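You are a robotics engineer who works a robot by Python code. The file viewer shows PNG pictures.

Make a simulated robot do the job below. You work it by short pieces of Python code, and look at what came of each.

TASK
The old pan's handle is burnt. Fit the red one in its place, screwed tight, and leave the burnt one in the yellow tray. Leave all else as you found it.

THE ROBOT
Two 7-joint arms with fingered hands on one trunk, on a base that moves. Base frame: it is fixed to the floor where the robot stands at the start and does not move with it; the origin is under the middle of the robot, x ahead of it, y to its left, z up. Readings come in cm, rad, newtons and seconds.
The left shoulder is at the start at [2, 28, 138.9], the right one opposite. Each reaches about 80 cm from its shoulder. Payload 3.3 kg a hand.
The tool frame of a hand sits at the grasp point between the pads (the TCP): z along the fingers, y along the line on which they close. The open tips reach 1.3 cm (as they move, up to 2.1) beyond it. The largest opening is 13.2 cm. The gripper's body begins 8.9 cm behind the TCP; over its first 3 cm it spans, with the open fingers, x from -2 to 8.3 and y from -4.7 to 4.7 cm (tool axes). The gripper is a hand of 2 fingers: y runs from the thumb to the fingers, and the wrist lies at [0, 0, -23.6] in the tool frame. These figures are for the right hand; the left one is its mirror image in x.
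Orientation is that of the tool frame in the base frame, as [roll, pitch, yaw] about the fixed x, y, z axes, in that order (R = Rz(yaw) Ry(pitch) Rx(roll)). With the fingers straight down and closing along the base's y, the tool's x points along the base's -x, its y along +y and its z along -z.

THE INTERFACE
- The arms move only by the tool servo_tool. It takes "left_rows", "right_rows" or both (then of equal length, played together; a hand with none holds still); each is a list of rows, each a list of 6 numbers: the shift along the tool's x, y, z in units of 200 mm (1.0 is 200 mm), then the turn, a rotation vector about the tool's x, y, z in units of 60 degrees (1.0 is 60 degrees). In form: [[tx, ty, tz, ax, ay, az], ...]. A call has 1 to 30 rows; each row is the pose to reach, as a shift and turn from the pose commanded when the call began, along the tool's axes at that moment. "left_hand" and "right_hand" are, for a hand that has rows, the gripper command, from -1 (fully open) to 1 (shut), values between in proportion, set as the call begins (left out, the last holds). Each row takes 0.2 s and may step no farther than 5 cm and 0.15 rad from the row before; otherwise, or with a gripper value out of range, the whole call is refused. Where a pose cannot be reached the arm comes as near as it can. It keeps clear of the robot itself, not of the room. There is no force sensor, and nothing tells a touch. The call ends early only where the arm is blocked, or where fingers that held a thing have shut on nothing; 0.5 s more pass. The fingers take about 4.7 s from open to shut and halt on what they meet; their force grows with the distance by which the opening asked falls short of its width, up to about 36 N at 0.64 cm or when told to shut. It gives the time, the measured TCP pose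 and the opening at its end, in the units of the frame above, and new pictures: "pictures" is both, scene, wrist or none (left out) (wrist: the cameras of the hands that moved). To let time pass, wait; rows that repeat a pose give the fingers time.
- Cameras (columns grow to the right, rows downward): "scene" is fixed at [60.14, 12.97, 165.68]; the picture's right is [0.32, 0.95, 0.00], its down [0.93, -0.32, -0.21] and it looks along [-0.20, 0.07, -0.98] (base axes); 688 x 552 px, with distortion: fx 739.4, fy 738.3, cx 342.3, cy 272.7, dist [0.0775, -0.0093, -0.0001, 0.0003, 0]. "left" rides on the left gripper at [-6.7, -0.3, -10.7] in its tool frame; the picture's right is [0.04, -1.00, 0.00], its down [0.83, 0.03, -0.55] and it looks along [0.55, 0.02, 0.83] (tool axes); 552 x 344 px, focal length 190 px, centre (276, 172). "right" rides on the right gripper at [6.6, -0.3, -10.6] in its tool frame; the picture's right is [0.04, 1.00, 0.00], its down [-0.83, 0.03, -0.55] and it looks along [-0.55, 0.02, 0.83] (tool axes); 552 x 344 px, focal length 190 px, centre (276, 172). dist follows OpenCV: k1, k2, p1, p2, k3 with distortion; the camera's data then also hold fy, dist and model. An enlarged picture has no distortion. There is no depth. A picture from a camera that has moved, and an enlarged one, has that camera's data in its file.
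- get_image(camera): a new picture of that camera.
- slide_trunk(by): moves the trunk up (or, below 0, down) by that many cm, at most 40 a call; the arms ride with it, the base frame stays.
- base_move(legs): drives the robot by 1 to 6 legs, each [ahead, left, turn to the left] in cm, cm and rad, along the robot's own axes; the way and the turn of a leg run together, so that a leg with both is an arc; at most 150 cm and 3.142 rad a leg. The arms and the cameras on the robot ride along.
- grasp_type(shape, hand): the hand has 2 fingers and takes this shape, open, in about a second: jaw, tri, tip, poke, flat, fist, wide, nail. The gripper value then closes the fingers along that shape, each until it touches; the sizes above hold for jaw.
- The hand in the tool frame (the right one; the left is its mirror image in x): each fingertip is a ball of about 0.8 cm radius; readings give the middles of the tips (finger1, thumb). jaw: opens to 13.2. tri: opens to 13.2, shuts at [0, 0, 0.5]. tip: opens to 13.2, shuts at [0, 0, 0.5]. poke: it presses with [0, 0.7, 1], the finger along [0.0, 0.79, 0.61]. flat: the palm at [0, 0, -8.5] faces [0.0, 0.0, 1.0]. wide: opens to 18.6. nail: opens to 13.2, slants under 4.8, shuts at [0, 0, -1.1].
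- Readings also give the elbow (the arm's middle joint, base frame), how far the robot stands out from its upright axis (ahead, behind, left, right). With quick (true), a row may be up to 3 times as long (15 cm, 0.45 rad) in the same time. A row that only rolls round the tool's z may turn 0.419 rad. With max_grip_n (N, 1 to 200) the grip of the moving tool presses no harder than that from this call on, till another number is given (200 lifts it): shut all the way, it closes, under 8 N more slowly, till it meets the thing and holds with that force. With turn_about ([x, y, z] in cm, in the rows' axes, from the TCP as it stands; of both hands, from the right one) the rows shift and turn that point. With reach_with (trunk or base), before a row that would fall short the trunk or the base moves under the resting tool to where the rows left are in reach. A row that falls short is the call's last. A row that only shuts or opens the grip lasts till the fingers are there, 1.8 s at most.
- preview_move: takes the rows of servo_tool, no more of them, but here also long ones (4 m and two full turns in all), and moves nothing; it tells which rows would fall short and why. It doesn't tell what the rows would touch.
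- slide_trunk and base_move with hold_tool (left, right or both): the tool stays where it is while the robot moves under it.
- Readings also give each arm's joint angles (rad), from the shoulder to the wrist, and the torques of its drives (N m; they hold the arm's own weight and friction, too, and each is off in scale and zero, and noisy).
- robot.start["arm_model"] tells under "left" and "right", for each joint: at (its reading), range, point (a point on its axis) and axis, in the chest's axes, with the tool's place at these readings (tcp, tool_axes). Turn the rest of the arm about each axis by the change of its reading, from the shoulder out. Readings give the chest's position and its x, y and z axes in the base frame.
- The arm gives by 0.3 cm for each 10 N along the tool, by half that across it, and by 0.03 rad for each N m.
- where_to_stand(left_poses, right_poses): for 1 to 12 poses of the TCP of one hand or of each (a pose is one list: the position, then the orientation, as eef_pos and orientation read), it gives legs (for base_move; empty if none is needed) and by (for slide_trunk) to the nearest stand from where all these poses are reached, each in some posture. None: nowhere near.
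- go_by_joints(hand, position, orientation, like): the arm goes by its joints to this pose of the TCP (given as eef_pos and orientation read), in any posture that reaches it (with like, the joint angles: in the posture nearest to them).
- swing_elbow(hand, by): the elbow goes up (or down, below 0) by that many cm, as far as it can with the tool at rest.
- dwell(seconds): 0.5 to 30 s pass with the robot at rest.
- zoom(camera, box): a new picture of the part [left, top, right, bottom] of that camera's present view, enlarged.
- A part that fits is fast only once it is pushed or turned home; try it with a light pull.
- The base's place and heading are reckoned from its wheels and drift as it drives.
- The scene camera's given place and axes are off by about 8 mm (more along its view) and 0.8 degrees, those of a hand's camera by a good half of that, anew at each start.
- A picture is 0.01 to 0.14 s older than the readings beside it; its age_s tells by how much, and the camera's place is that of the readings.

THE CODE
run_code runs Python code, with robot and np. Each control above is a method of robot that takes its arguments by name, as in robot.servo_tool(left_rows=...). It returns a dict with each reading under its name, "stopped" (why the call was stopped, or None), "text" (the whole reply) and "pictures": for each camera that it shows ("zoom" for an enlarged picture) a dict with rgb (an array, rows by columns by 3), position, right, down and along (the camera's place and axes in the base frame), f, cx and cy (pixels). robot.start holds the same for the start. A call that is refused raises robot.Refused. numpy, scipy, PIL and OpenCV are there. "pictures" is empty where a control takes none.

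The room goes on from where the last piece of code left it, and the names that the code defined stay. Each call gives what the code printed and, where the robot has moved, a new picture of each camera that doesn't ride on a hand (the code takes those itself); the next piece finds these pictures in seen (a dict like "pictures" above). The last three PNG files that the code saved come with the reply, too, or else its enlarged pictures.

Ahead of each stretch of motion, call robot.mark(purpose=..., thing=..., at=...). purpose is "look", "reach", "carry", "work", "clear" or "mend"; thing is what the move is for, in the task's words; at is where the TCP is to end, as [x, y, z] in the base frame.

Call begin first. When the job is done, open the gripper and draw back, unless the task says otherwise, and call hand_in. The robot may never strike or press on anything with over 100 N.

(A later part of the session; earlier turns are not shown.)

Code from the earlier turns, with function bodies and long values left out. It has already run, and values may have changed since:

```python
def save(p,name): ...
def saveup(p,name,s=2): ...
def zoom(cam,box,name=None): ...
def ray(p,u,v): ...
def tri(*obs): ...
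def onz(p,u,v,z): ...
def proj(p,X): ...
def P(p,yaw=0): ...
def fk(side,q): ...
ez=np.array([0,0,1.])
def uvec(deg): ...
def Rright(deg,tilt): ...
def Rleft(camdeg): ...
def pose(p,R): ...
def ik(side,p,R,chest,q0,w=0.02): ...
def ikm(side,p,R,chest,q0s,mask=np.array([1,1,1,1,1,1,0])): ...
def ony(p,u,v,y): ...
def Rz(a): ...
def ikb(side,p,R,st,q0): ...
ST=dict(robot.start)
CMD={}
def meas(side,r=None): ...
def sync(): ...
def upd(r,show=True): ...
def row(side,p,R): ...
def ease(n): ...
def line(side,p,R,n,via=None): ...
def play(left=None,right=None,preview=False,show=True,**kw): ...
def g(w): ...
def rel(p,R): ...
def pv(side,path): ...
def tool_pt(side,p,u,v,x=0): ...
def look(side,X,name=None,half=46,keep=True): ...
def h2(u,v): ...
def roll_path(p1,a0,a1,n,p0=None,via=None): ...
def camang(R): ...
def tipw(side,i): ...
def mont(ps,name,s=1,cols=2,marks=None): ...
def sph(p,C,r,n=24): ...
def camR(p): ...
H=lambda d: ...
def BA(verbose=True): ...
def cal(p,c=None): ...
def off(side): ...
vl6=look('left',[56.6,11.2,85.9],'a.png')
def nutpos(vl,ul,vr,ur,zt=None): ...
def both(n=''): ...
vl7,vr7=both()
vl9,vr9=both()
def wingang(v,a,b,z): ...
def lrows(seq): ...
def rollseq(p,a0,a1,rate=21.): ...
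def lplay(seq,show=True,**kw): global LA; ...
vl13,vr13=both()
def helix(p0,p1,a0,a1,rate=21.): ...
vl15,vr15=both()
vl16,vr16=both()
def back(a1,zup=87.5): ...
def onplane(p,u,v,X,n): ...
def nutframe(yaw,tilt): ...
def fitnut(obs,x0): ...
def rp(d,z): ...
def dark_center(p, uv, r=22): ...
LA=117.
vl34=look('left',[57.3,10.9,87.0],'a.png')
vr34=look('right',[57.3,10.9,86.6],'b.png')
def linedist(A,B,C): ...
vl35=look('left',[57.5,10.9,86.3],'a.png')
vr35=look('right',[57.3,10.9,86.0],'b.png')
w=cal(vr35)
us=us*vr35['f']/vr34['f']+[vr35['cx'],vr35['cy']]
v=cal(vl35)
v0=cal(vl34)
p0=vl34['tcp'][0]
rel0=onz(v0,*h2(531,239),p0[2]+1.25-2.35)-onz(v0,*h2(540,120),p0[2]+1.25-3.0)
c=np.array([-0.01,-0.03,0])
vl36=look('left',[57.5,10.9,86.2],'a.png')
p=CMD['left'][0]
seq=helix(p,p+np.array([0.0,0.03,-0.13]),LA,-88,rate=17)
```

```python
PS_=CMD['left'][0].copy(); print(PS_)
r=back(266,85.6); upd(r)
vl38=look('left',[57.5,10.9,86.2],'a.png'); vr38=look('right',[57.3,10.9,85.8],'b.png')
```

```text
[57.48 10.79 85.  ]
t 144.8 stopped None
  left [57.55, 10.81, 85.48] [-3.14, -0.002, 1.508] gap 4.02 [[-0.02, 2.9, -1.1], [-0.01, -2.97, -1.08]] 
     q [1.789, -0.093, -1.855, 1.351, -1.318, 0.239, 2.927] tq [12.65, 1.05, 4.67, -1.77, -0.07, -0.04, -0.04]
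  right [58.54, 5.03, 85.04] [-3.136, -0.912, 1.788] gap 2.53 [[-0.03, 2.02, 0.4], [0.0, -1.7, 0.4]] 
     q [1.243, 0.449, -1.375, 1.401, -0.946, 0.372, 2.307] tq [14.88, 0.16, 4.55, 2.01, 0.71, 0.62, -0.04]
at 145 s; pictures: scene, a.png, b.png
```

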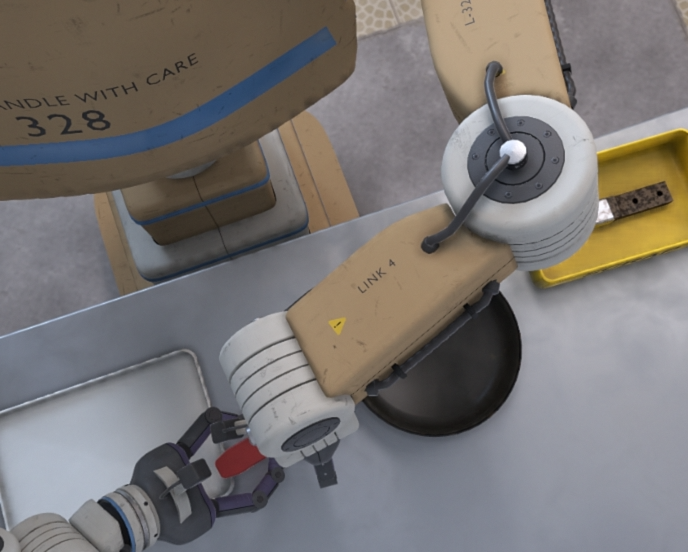

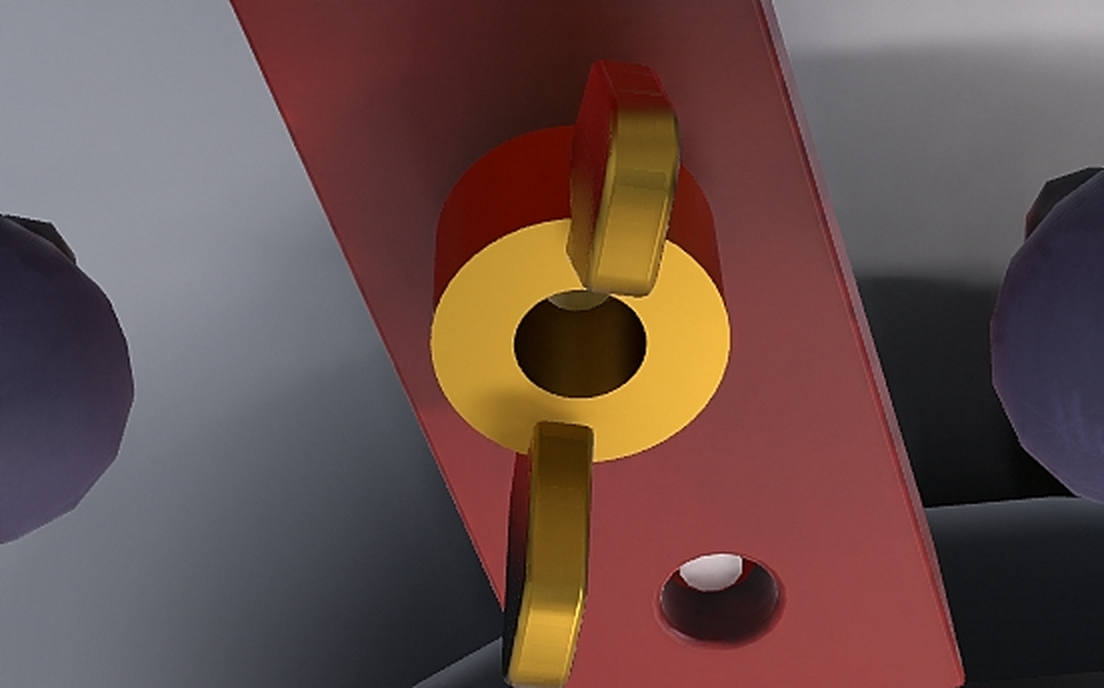

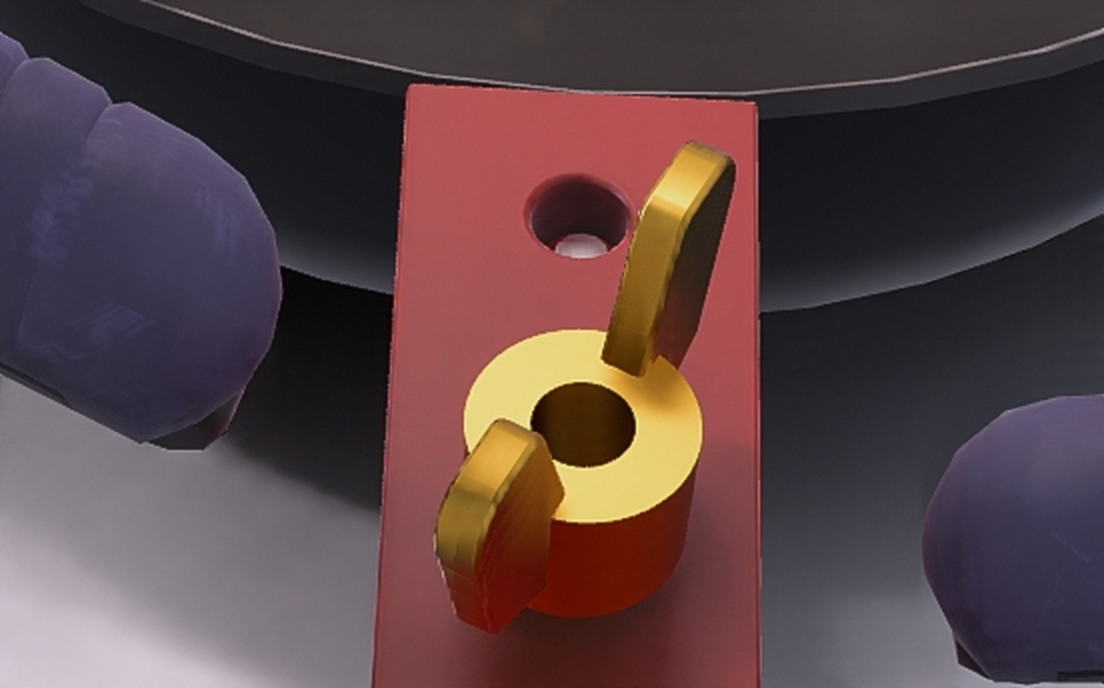

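```python
PN=np.array([57.41,10.92,84.98])
robot.mark(purpose='work',thing='wing nut',at=[57.4,10.9,84.9])
r=lplay([(PN,LA)]*5,show=False,left_hand=1.0,max_grip_n=9); print(ST['left_finger_gap'],ST['left_fingertips'],ST['left_eef_pos'])
a=look('left',[57.5,10.9,86.2],'c.png')
r=lplay(helix(PN,PN+np.array([-0.02,-0.04,-0.09]),LA,-88)); print(off('left'))
vl39=look('left',[57.5,10.9,86.1],'a.png'); vr39=look('right',[57.3,10.9,85.8],'b.png')
```

```text
2.12 [[-0.02, 1.44, -1.29], [0.02, -1.94, -1.31]] [57.52, 10.99, 84.87]
t 150.7 stopped None
  left [57.57, 10.94, 84.9] [-3.141, -0.003, 1.604] gap 1.04 [[-0.09, 0.96, -1.23], [-0.01, -1.75, -1.06]] 
     q [2.054, -0.208, -2.316, 1.491, -0.756, 0.496, -2.969] tq [11.71, 3.09, 2.95, -2.73, -0.03, 0.32, -0.03]
  right [58.51, 5.0, 85.05] [-3.139, -0.916, 1.789] gap 2.53 [[-0.03, 2.02, 0.4], [0.0, -1.7, 0.4]] 
     q [1.244, 0.449, -1.375, 1.403, -0.948, 0.374, 2.309] tq [15.1, -0.99, 4.52, 1.83, 0.97, 0.59, -0.13]
[0.18 0.06 0.01]
at 151 s; pictures: scene, c.png, a.png, b.png
```

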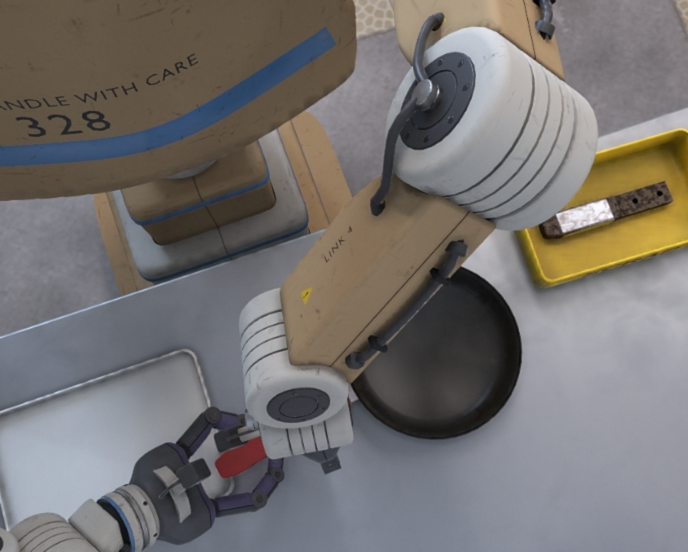

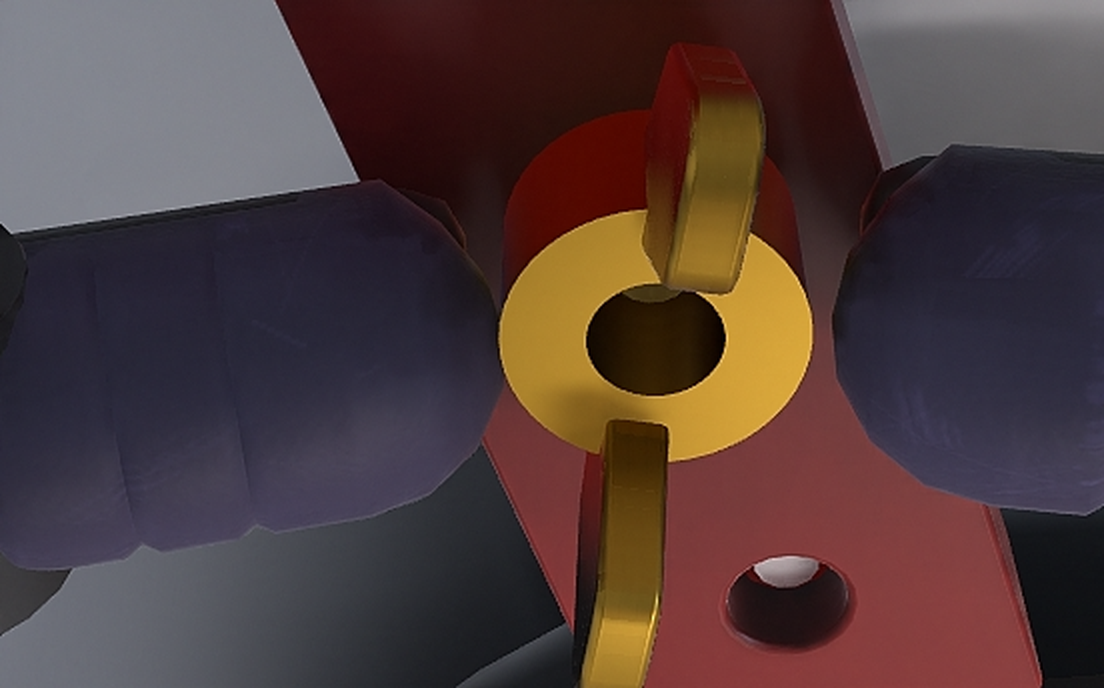

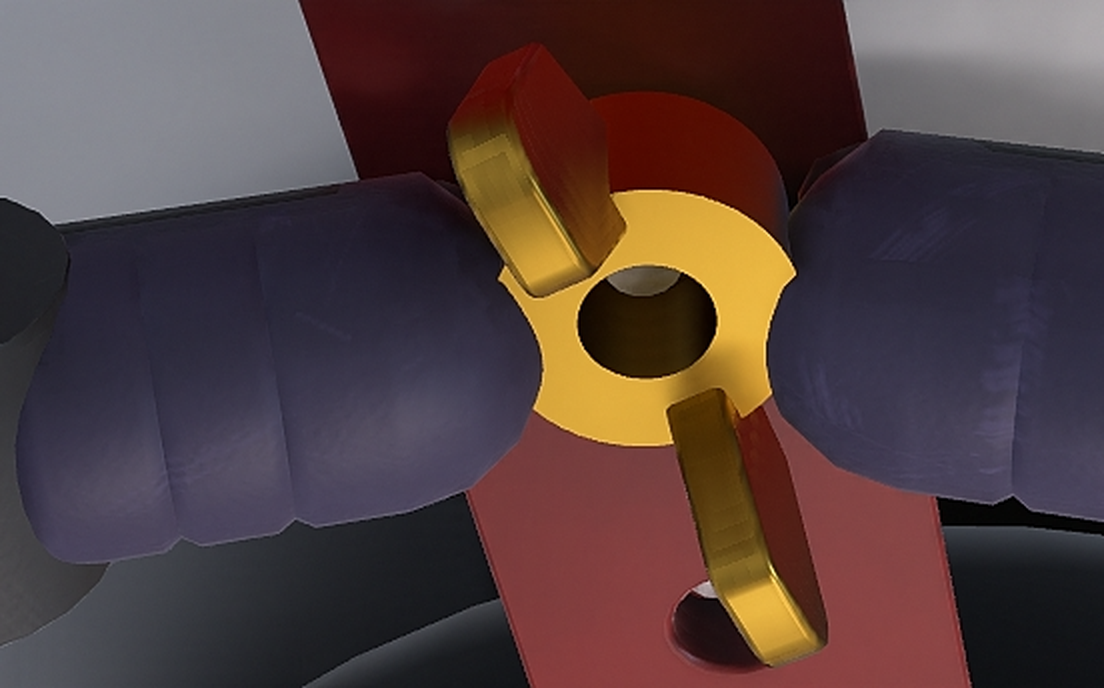

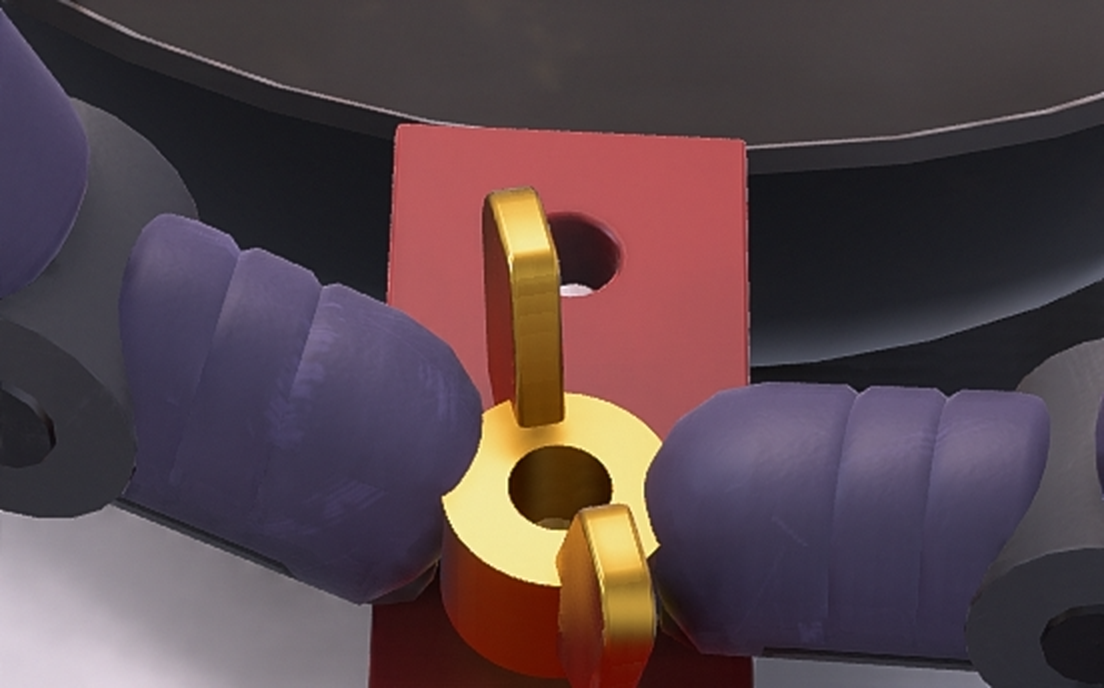

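```python
r=back(247,85.7); upd(r)
vl40=look('left',[57.5,10.9,86.2],'a.png'); vr40=look('right',[57.3,10.9,85.8],'b.png')
```

```text
t 156.1 stopped None
  left [57.52, 10.96, 85.59] [-3.141, -0.002, 1.173] gap 4.12 [[-0.03, 2.87, -1.11], [-0.02, -2.97, -1.05]] 
     q [1.829, -0.091, -1.902, 1.381, -1.265, 0.278, 2.623] tq [12.27, 2.07, 4.86, -1.56, -0.08, -0.06, 0.0]
  right [58.54, 5.01, 85.04] [-3.137, -0.913, 1.787] gap 2.53 [[-0.03, 2.02, 0.4], [0.0, -1.7, 0.4]] 
     q [1.244, 0.45, -1.374, 1.405, -0.949, 0.372, 2.309] tq [14.92, 0.01, 4.46, 2.53, 0.79, 0.68, -0.06]
at 156 s; pictures: scene, a.png, b.png
```

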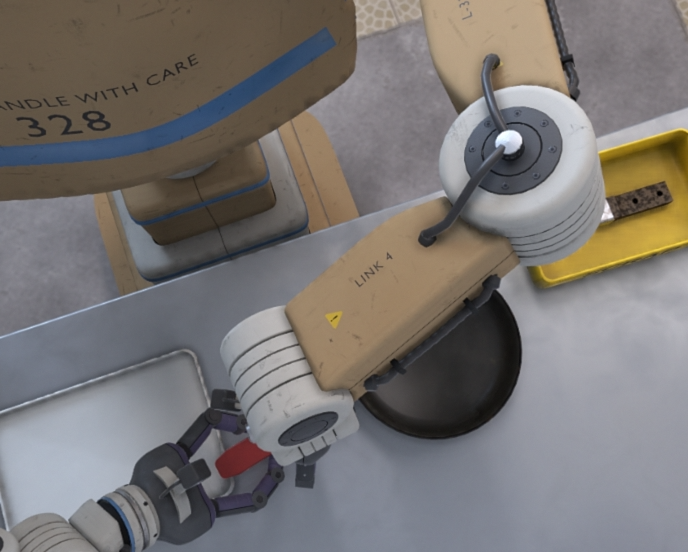

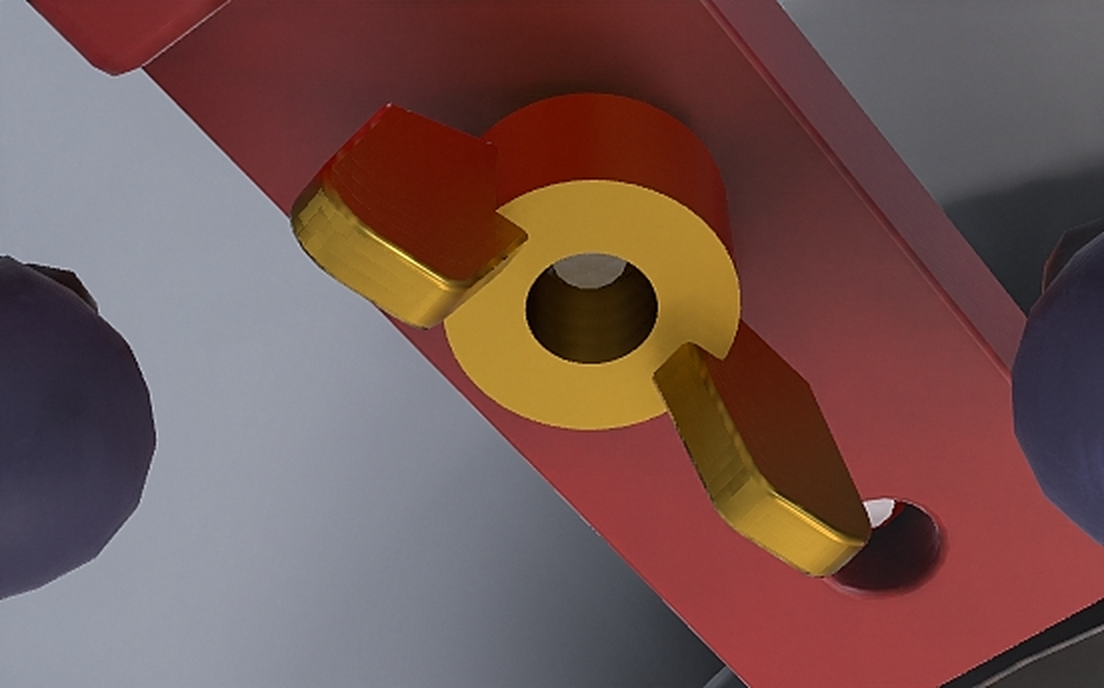

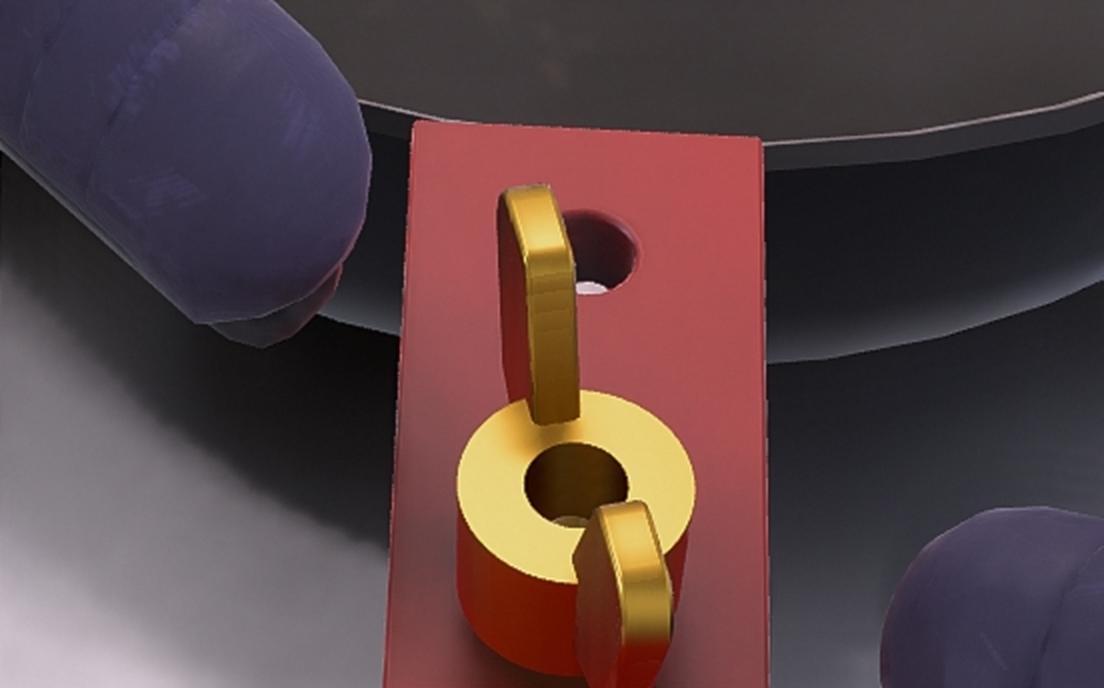

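```python
PN=np.array([57.32,10.78,85.3])
robot.mark(purpose='work',thing='wing nut',at=[57.4,10.8,85.2])
r=lplay([(PN,LA)]*5,show=False,left_hand=g(1.3),max_grip_n=20); print(ST['left_finger_gap'],ST['left_fingertips'],ST['left_eef_pos'])
a=look('left',[57.5,10.9,86.2],'c.png')
r=lplay(helix(PN,PN+np.array([0,0,-0.05]),LA,-89)); print(off('left'))
vl41=look('left',[57.5,10.9,86.1],'a.png'); vr41=look('right',[57.3,10.9,85.8],'b.png')
```

```text
1.21 [[0.0, 1.19, -1.24], [-0.03, -1.54, -1.29]] [57.42, 10.77, 85.32]
t 161.6 stopped None
  left [57.43, 10.82, 85.27] [-3.139, -0.001, 1.582] gap 1.31 [[0.09, 1.3, -1.09], [-0.02, -1.7, -1.13]] 
     q [2.084, -0.218, -2.34, 1.506, -0.712, 0.511, -2.958] tq [11.65, 2.93, 1.87, -2.19, -0.41, 0.38, -0.07]
  right [58.52, 5.01, 85.04] [-3.14, -0.915, 1.787] gap 2.53 [[-0.03, 2.02, 0.4], [0.0, -1.7, 0.4]] 
     q [1.244, 0.449, -1.374, 1.403, -0.948, 0.372, 2.309] tq [15.3, -0.25, 4.42, 1.9, 0.76, 0.49, -0.15]
[0.11 0.04 0.02]
at 162 s; pictures: scene, c.png, a.png, b.png
```

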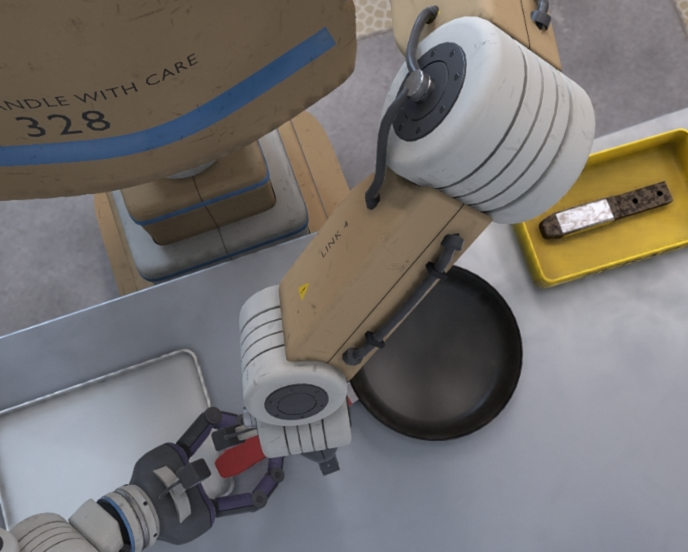

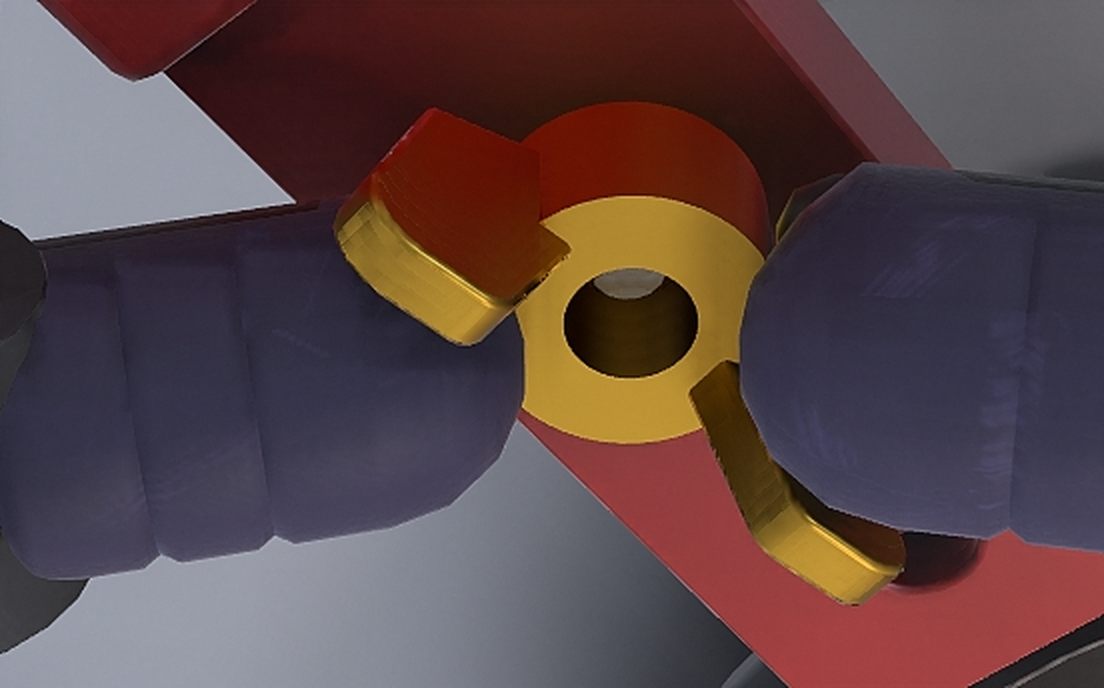

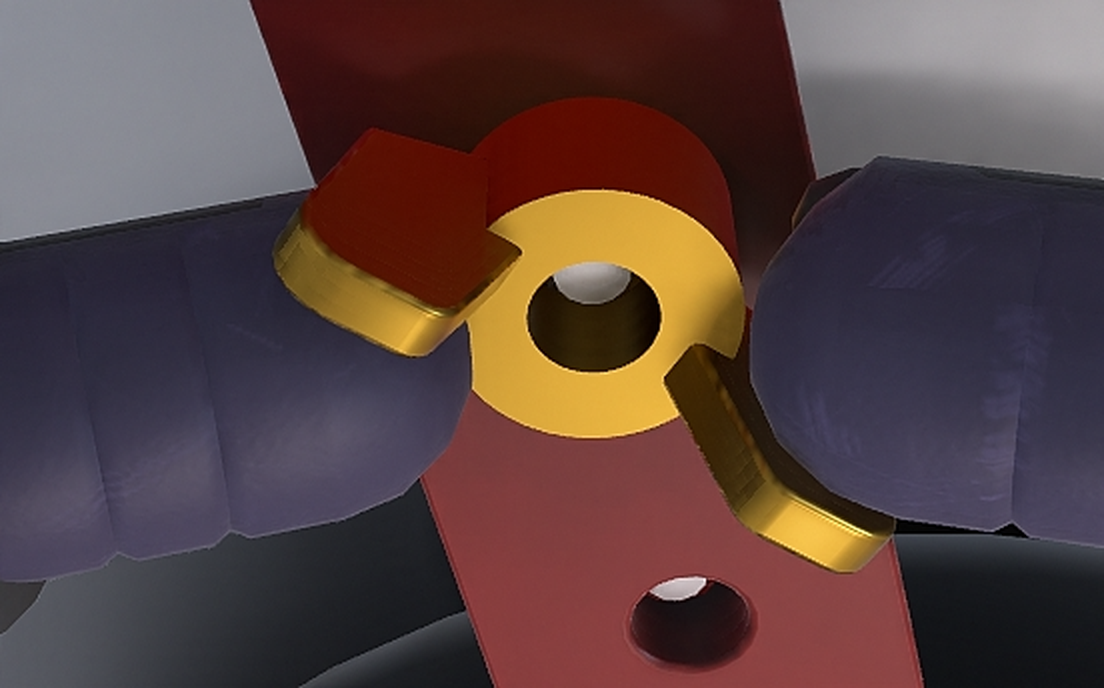

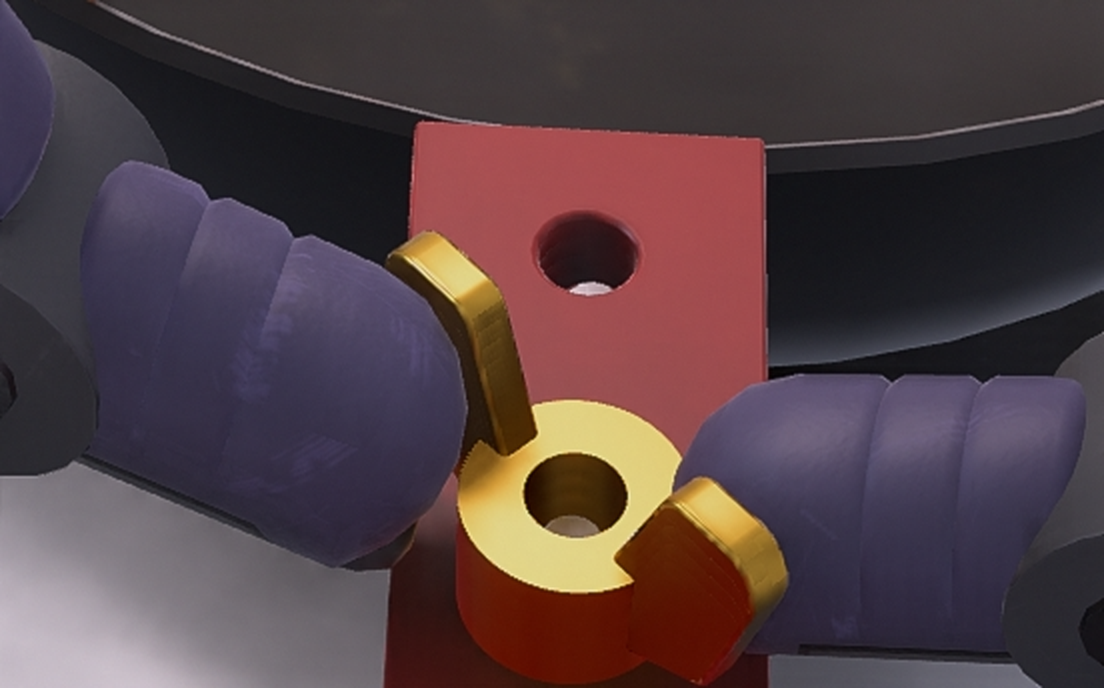

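```python
def depth(vv,c,edge_y,wpx):
    v=cal(vv); o,d=ray(v,*h2(*c)); 
    # range from the hole's width
    z0=vv['tcp'][0][2]; k=np.linalg.norm(onz(v,*h2(c[0]-wpx/2,c[1]),z0)-onz(v,*h2(c[0]+wpx/2,c[1]),z0))
    C=o+(onz(v,*h2(*c),z0)-o)*0.66/k; h=np.r_[d[:2],0]; h/=np.linalg.norm(h)
    return round(C[2]-onplane(v,*h2(c[0],edge_y),C+0.2*h,h)[2],3)
for name,a_ in (('0',(vl6,(597,368),373,118.5)),('0',(vl7,(573,346),352,118.5)),('191',(vl9,(579,388),388,119)),('540',(vl13,(576,315),310,114)),('835',(vl15,(592,330),317,116)),('1193',(vl16,(578,380),354,120)),('on',(vl36,(579,370),323,135)),('-341',(vl38,(580,344),310,132)),('-661',(vl40,(592,308),289,131)),('-994',(vl41,(594,317),304,134))):
    print(name,depth(*a_))
robot.mark(purpose='work',thing='wing nut',at=[57.4,10.8,85.2])
r=back(268,85.7); upd(r)
vl42=look('left',[57.5,10.9,86.2],'a.png'); vr42=look('right',[57.3,10.9,85.8],'b.png')
```

```text
0 0.283
0 0.277
191 0.326
540 0.413
835 0.505
1193 0.622
on 0.681
-341 0.595
-661 0.494
-994 0.406
t 167.4 stopped None
  left [57.46, 10.85, 85.51] [-3.141, -0.004, 1.539] gap 4.08 [[-0.02, 2.92, -1.12], [-0.04, -3.01, -1.19]] 
     q [1.813, -0.093, -1.885, 1.372, -1.285, 0.265, 2.981] tq [12.3, 1.89, 4.4, -1.39, 0.05, 0.03, -0.12]
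  right [58.54, 5.01, 85.05] [-3.139, -0.913, 1.788] gap 2.53 [[-0.03, 2.02, 0.4], [0.0, -1.7, 0.4]] 
     q [1.243, 0.45, -1.374, 1.403, -0.948, 0.372, 2.309] tq [14.81, -0.67, 4.44, 1.97, 0.74, 0.91, -0.11]
at 167 s; pictures: scene, a.png, b.png
```

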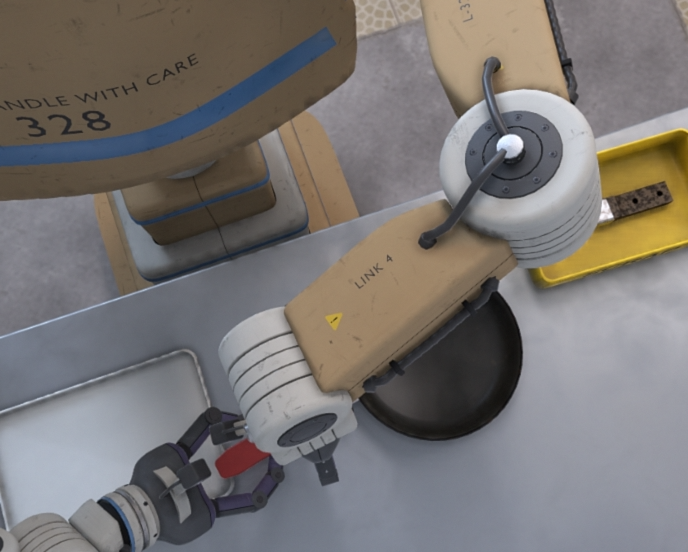

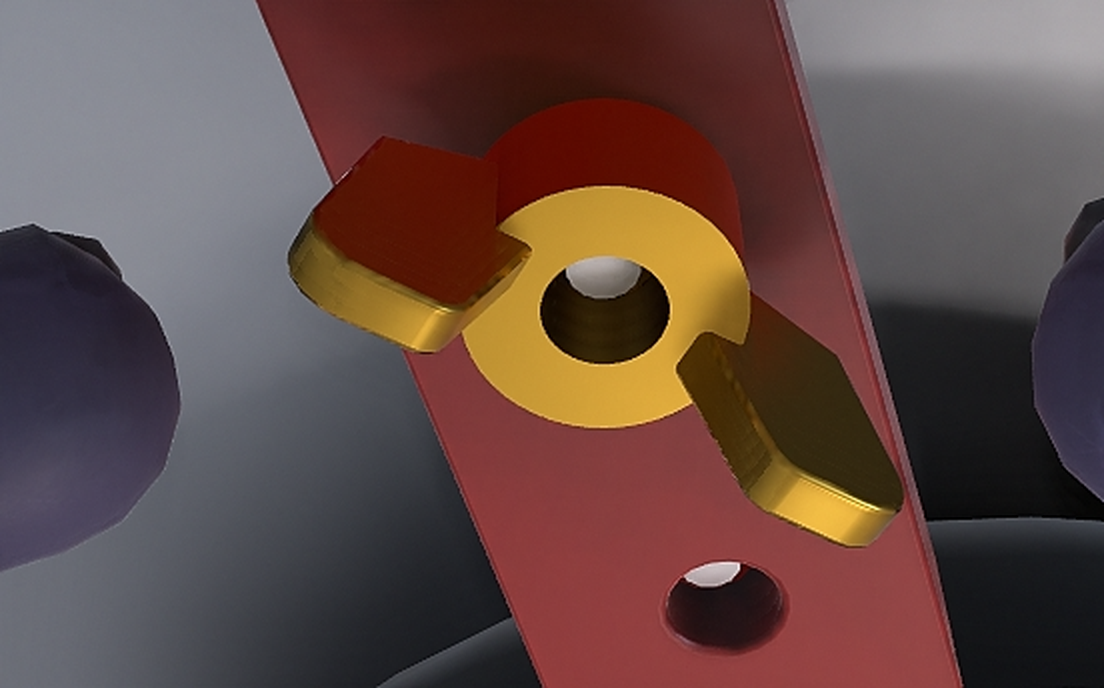

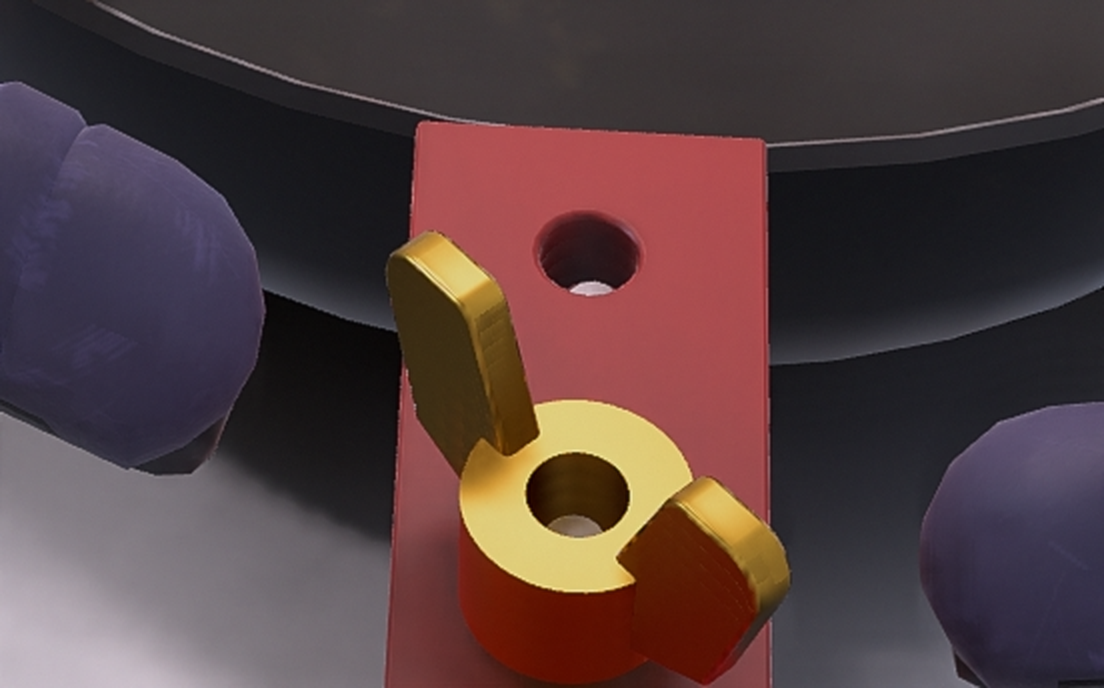

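```python
PN=np.array([57.33,10.77,85.28])
r=lplay([(PN,LA)]*5,show=False,left_hand=g(1.3),max_grip_n=20); print(ST['left_finger_gap'],ST['left_fingertips'],ST['left_eef_pos'])
a=look('left',[57.5,10.9,86.2],'c.png')
r=lplay(helix(PN,PN+np.array([0.03,-0.02,-0.05]),LA,-89)); print(off('left'))
vl43=look('left',[57.5,10.9,86.1],'a.png'); vr43=look('right',[57.3,10.9,85.6],'b.png')
```

```text
1.33 [[-0.01, 1.03, -1.25], [0.03, -1.83, -1.24]] [57.42, 10.81, 85.25]
t 173.2 stopped None
  left [57.47, 10.76, 85.28] [3.141, -0.003, 1.587] gap 1.36 [[0.02, 1.16, -1.06], [0.03, -1.83, -1.24]] 
     q [2.089, -0.225, -2.347, 1.508, -0.703, 0.511, -2.948] tq [11.06, 2.47, 3.78, -2.06, 0.51, 0.61, -0.05]
  right [58.5, 4.97, 85.04] [-3.137, -0.913, 1.788] gap 2.53 [[-0.03, 2.02, 0.4], [0.0, -1.7, 0.4]] 
     q [1.243, 0.452, -1.372, 1.407, -0.949, 0.37, 2.311] tq [15.41, -0.35, 4.92, 2.36, 1.2, 0.56, -0.09]
[0.11 0.01 0.05]
at 173 s; pictures: scene, c.png, a.png, b.png
```

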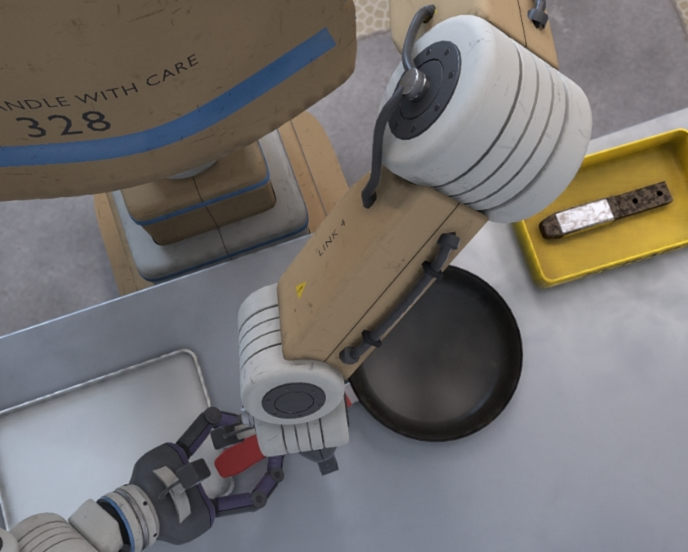

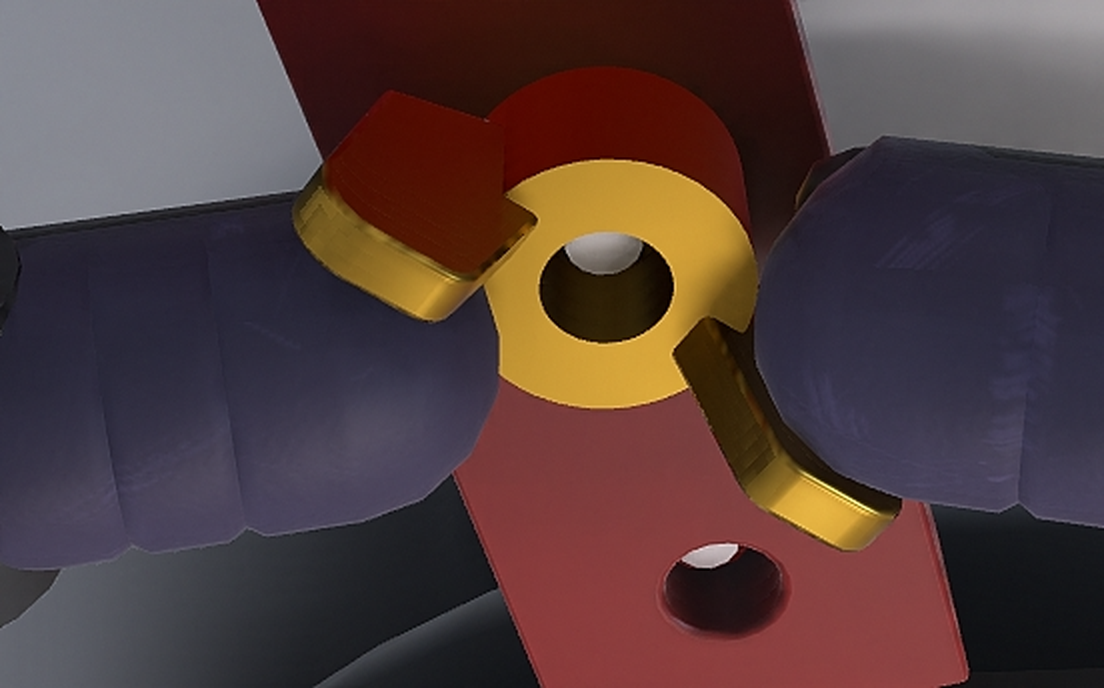

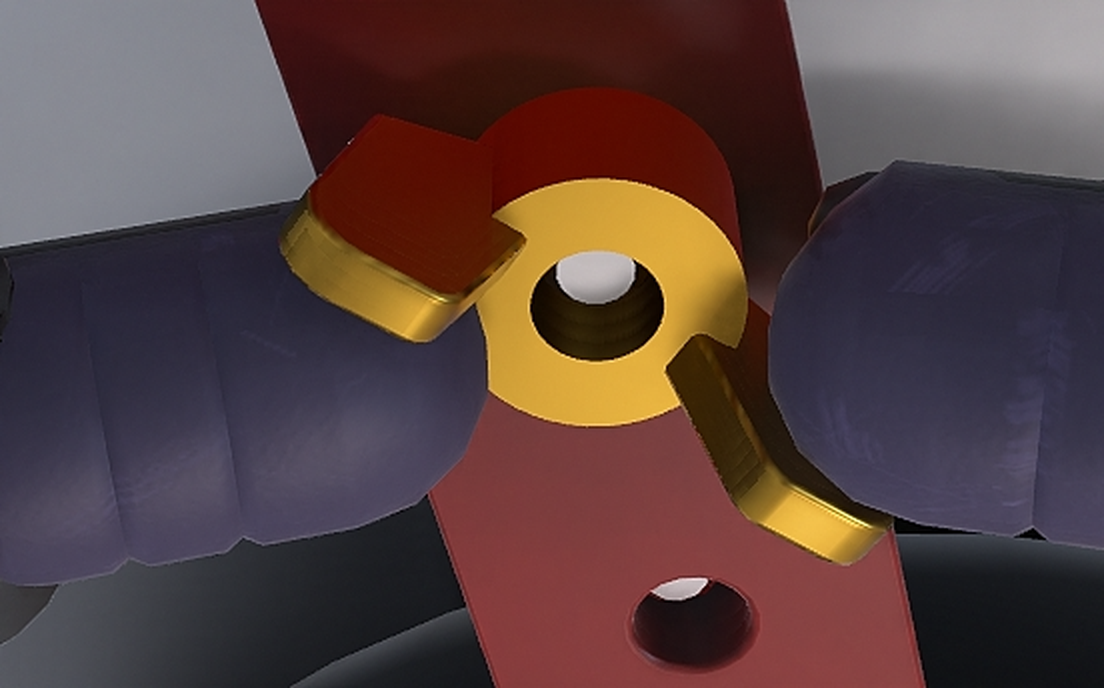

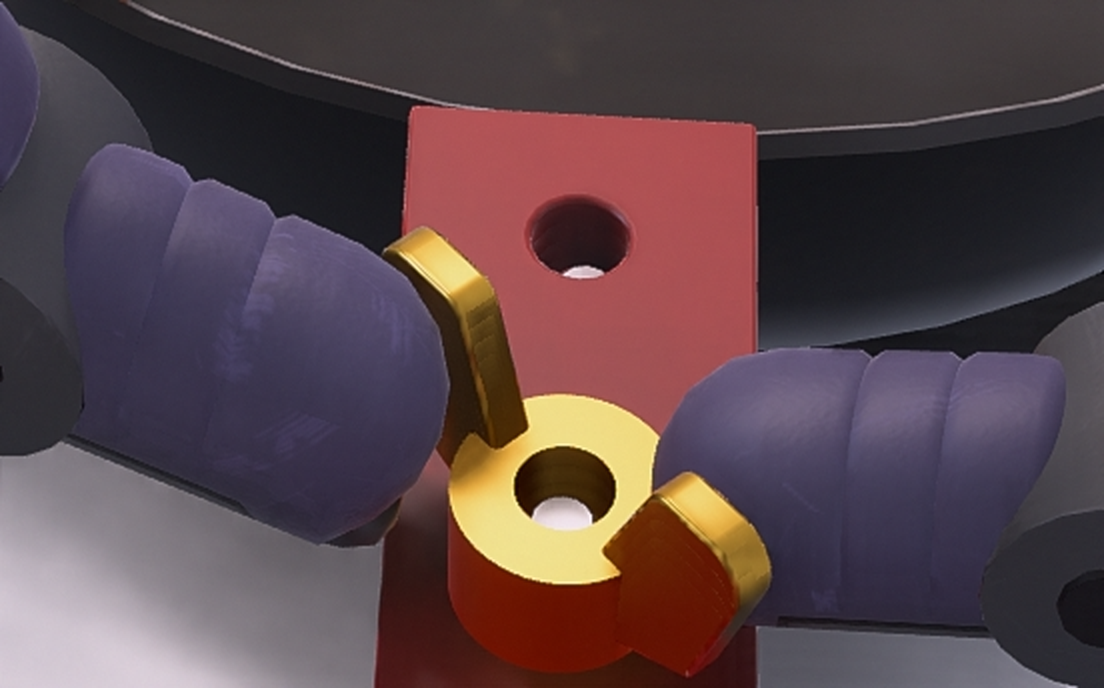

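```python
print(depth(vl43,(597,305),304,134))
robot.mark(purpose='work',thing='wing nut',at=[57.4,10.8,85.2])
r=back(93,85.7); upd(r)
vl44=look('left',[57.4,10.8,86.2],'a.png'); vr44=look('right',[57.3,10.9,85.8],'b.png',half=60)
```

```text
0.3
t 177.2 stopped None
  left [57.68, 10.73, 85.54] [3.139, 0.001, -1.521] gap 4.19 [[-0.01, 2.92, -1.04], [0.03, -3.02, -1.23]] 
     q [1.85, -0.105, -1.943, 1.382, -1.222, 0.309, -0.049] tq [12.07, 1.48, 4.33, -2.25, -0.12, 0.09, -0.09]
  right [58.55, 5.01, 85.04] [-3.139, -0.913, 1.788] gap 2.53 [[-0.03, 2.02, 0.4], [0.0, -1.7, 0.4]] 
     q [1.241, 0.449, -1.375, 1.401, -0.946, 0.372, 2.307] tq [14.99, -0.52, 4.2, 2.5, 0.75, 0.96, -0.09]
at 177 s; pictures: scene, a.png, b.png
```

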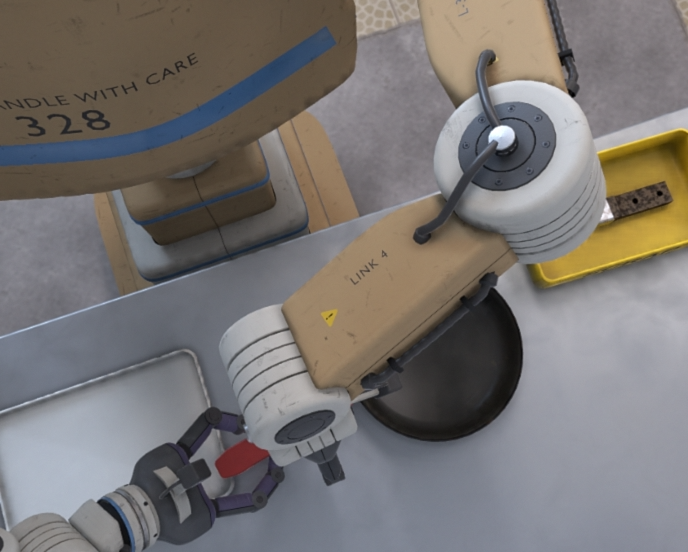

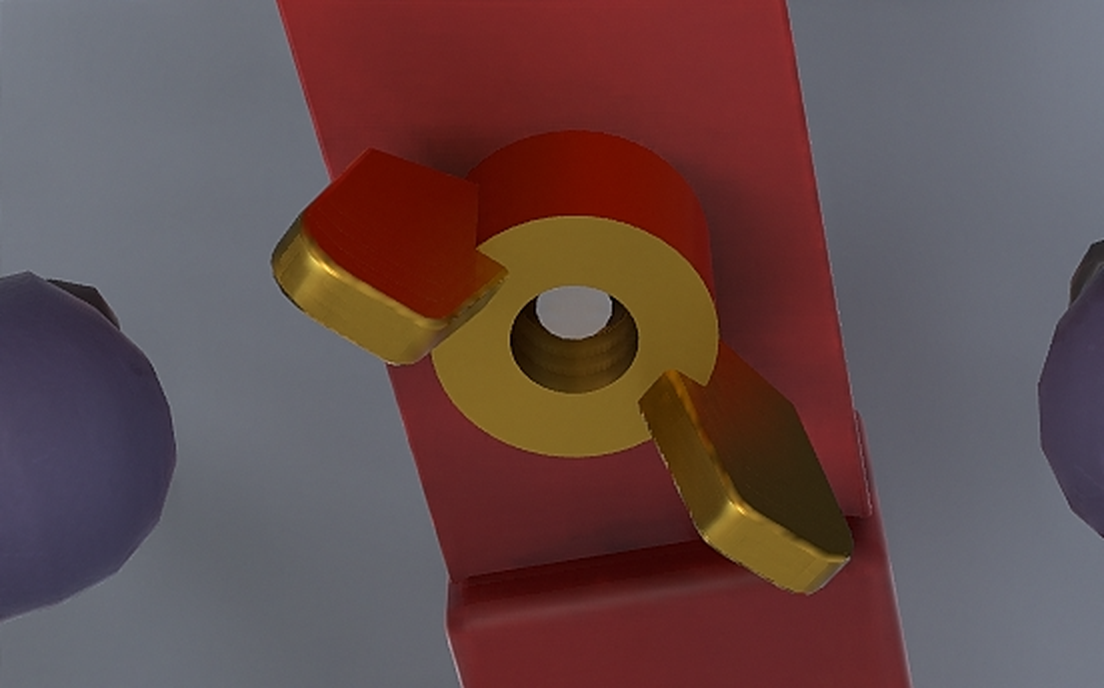

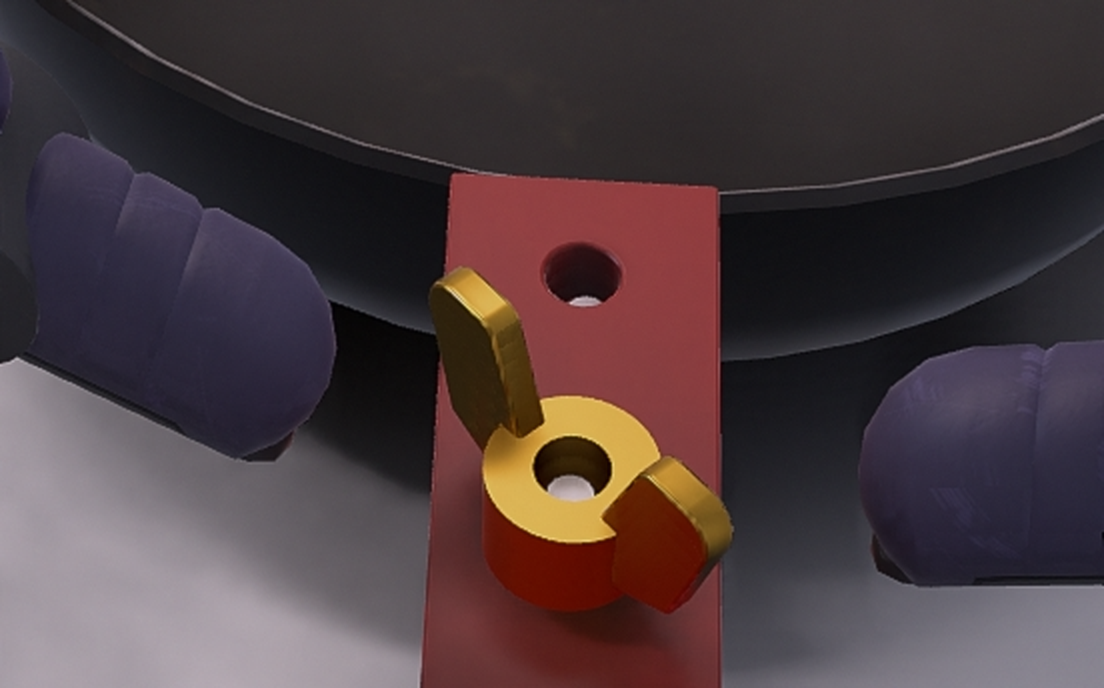

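```python
PN=np.array([57.10,10.76,85.22])
r=lplay([(PN,LA)]*5,show=False,left_hand=g(1.22),max_grip_n=30); print(ST['left_finger_gap'],ST['left_fingertips'],ST['left_eef_pos'],ST['left_joint torques'])
a=look('left',[57.4,10.8,86.2],'c.png')
r=lplay(rollseq(PN,LA,8,rate=14))
vl45=look('left',[57.4,10.8,86.1],'a.png'); vr45=look('right',[57.3,10.9,85.6],'b.png')
```

```text
1.1 [[0.03, 0.98, -1.19], [-0.02, -1.57, -1.12]] [57.23, 10.73, 85.35] [12.04, 1.4, 3.94, -2.3, 0.08, -0.12, -0.1]
t 180.9 stopped None
  left [57.23, 10.81, 85.17] [-3.137, 0.0, -3.004] gap 1.22 [[0.05, 1.18, -1.15], [0.08, -1.78, -1.08]] 
     q [1.984, -0.148, -2.171, 1.482, -0.937, 0.421, -1.377] tq [11.66, 1.1, 4.36, -1.53, 0.61, 0.61, -0.13]
  right [58.5, 4.98, 85.0] [-3.138, -0.913, 1.786] gap 2.53 [[-0.03, 2.02, 0.4], [0.0, -1.7, 0.4]] 
     q [1.239, 0.45, -1.375, 1.405, -0.946, 0.37, 2.307] tq [15.55, -0.3, 5.28, 2.37, 1.41, 0.95, -0.12]
at 181 s; pictures: scene, c.png, a.png, b.png
```

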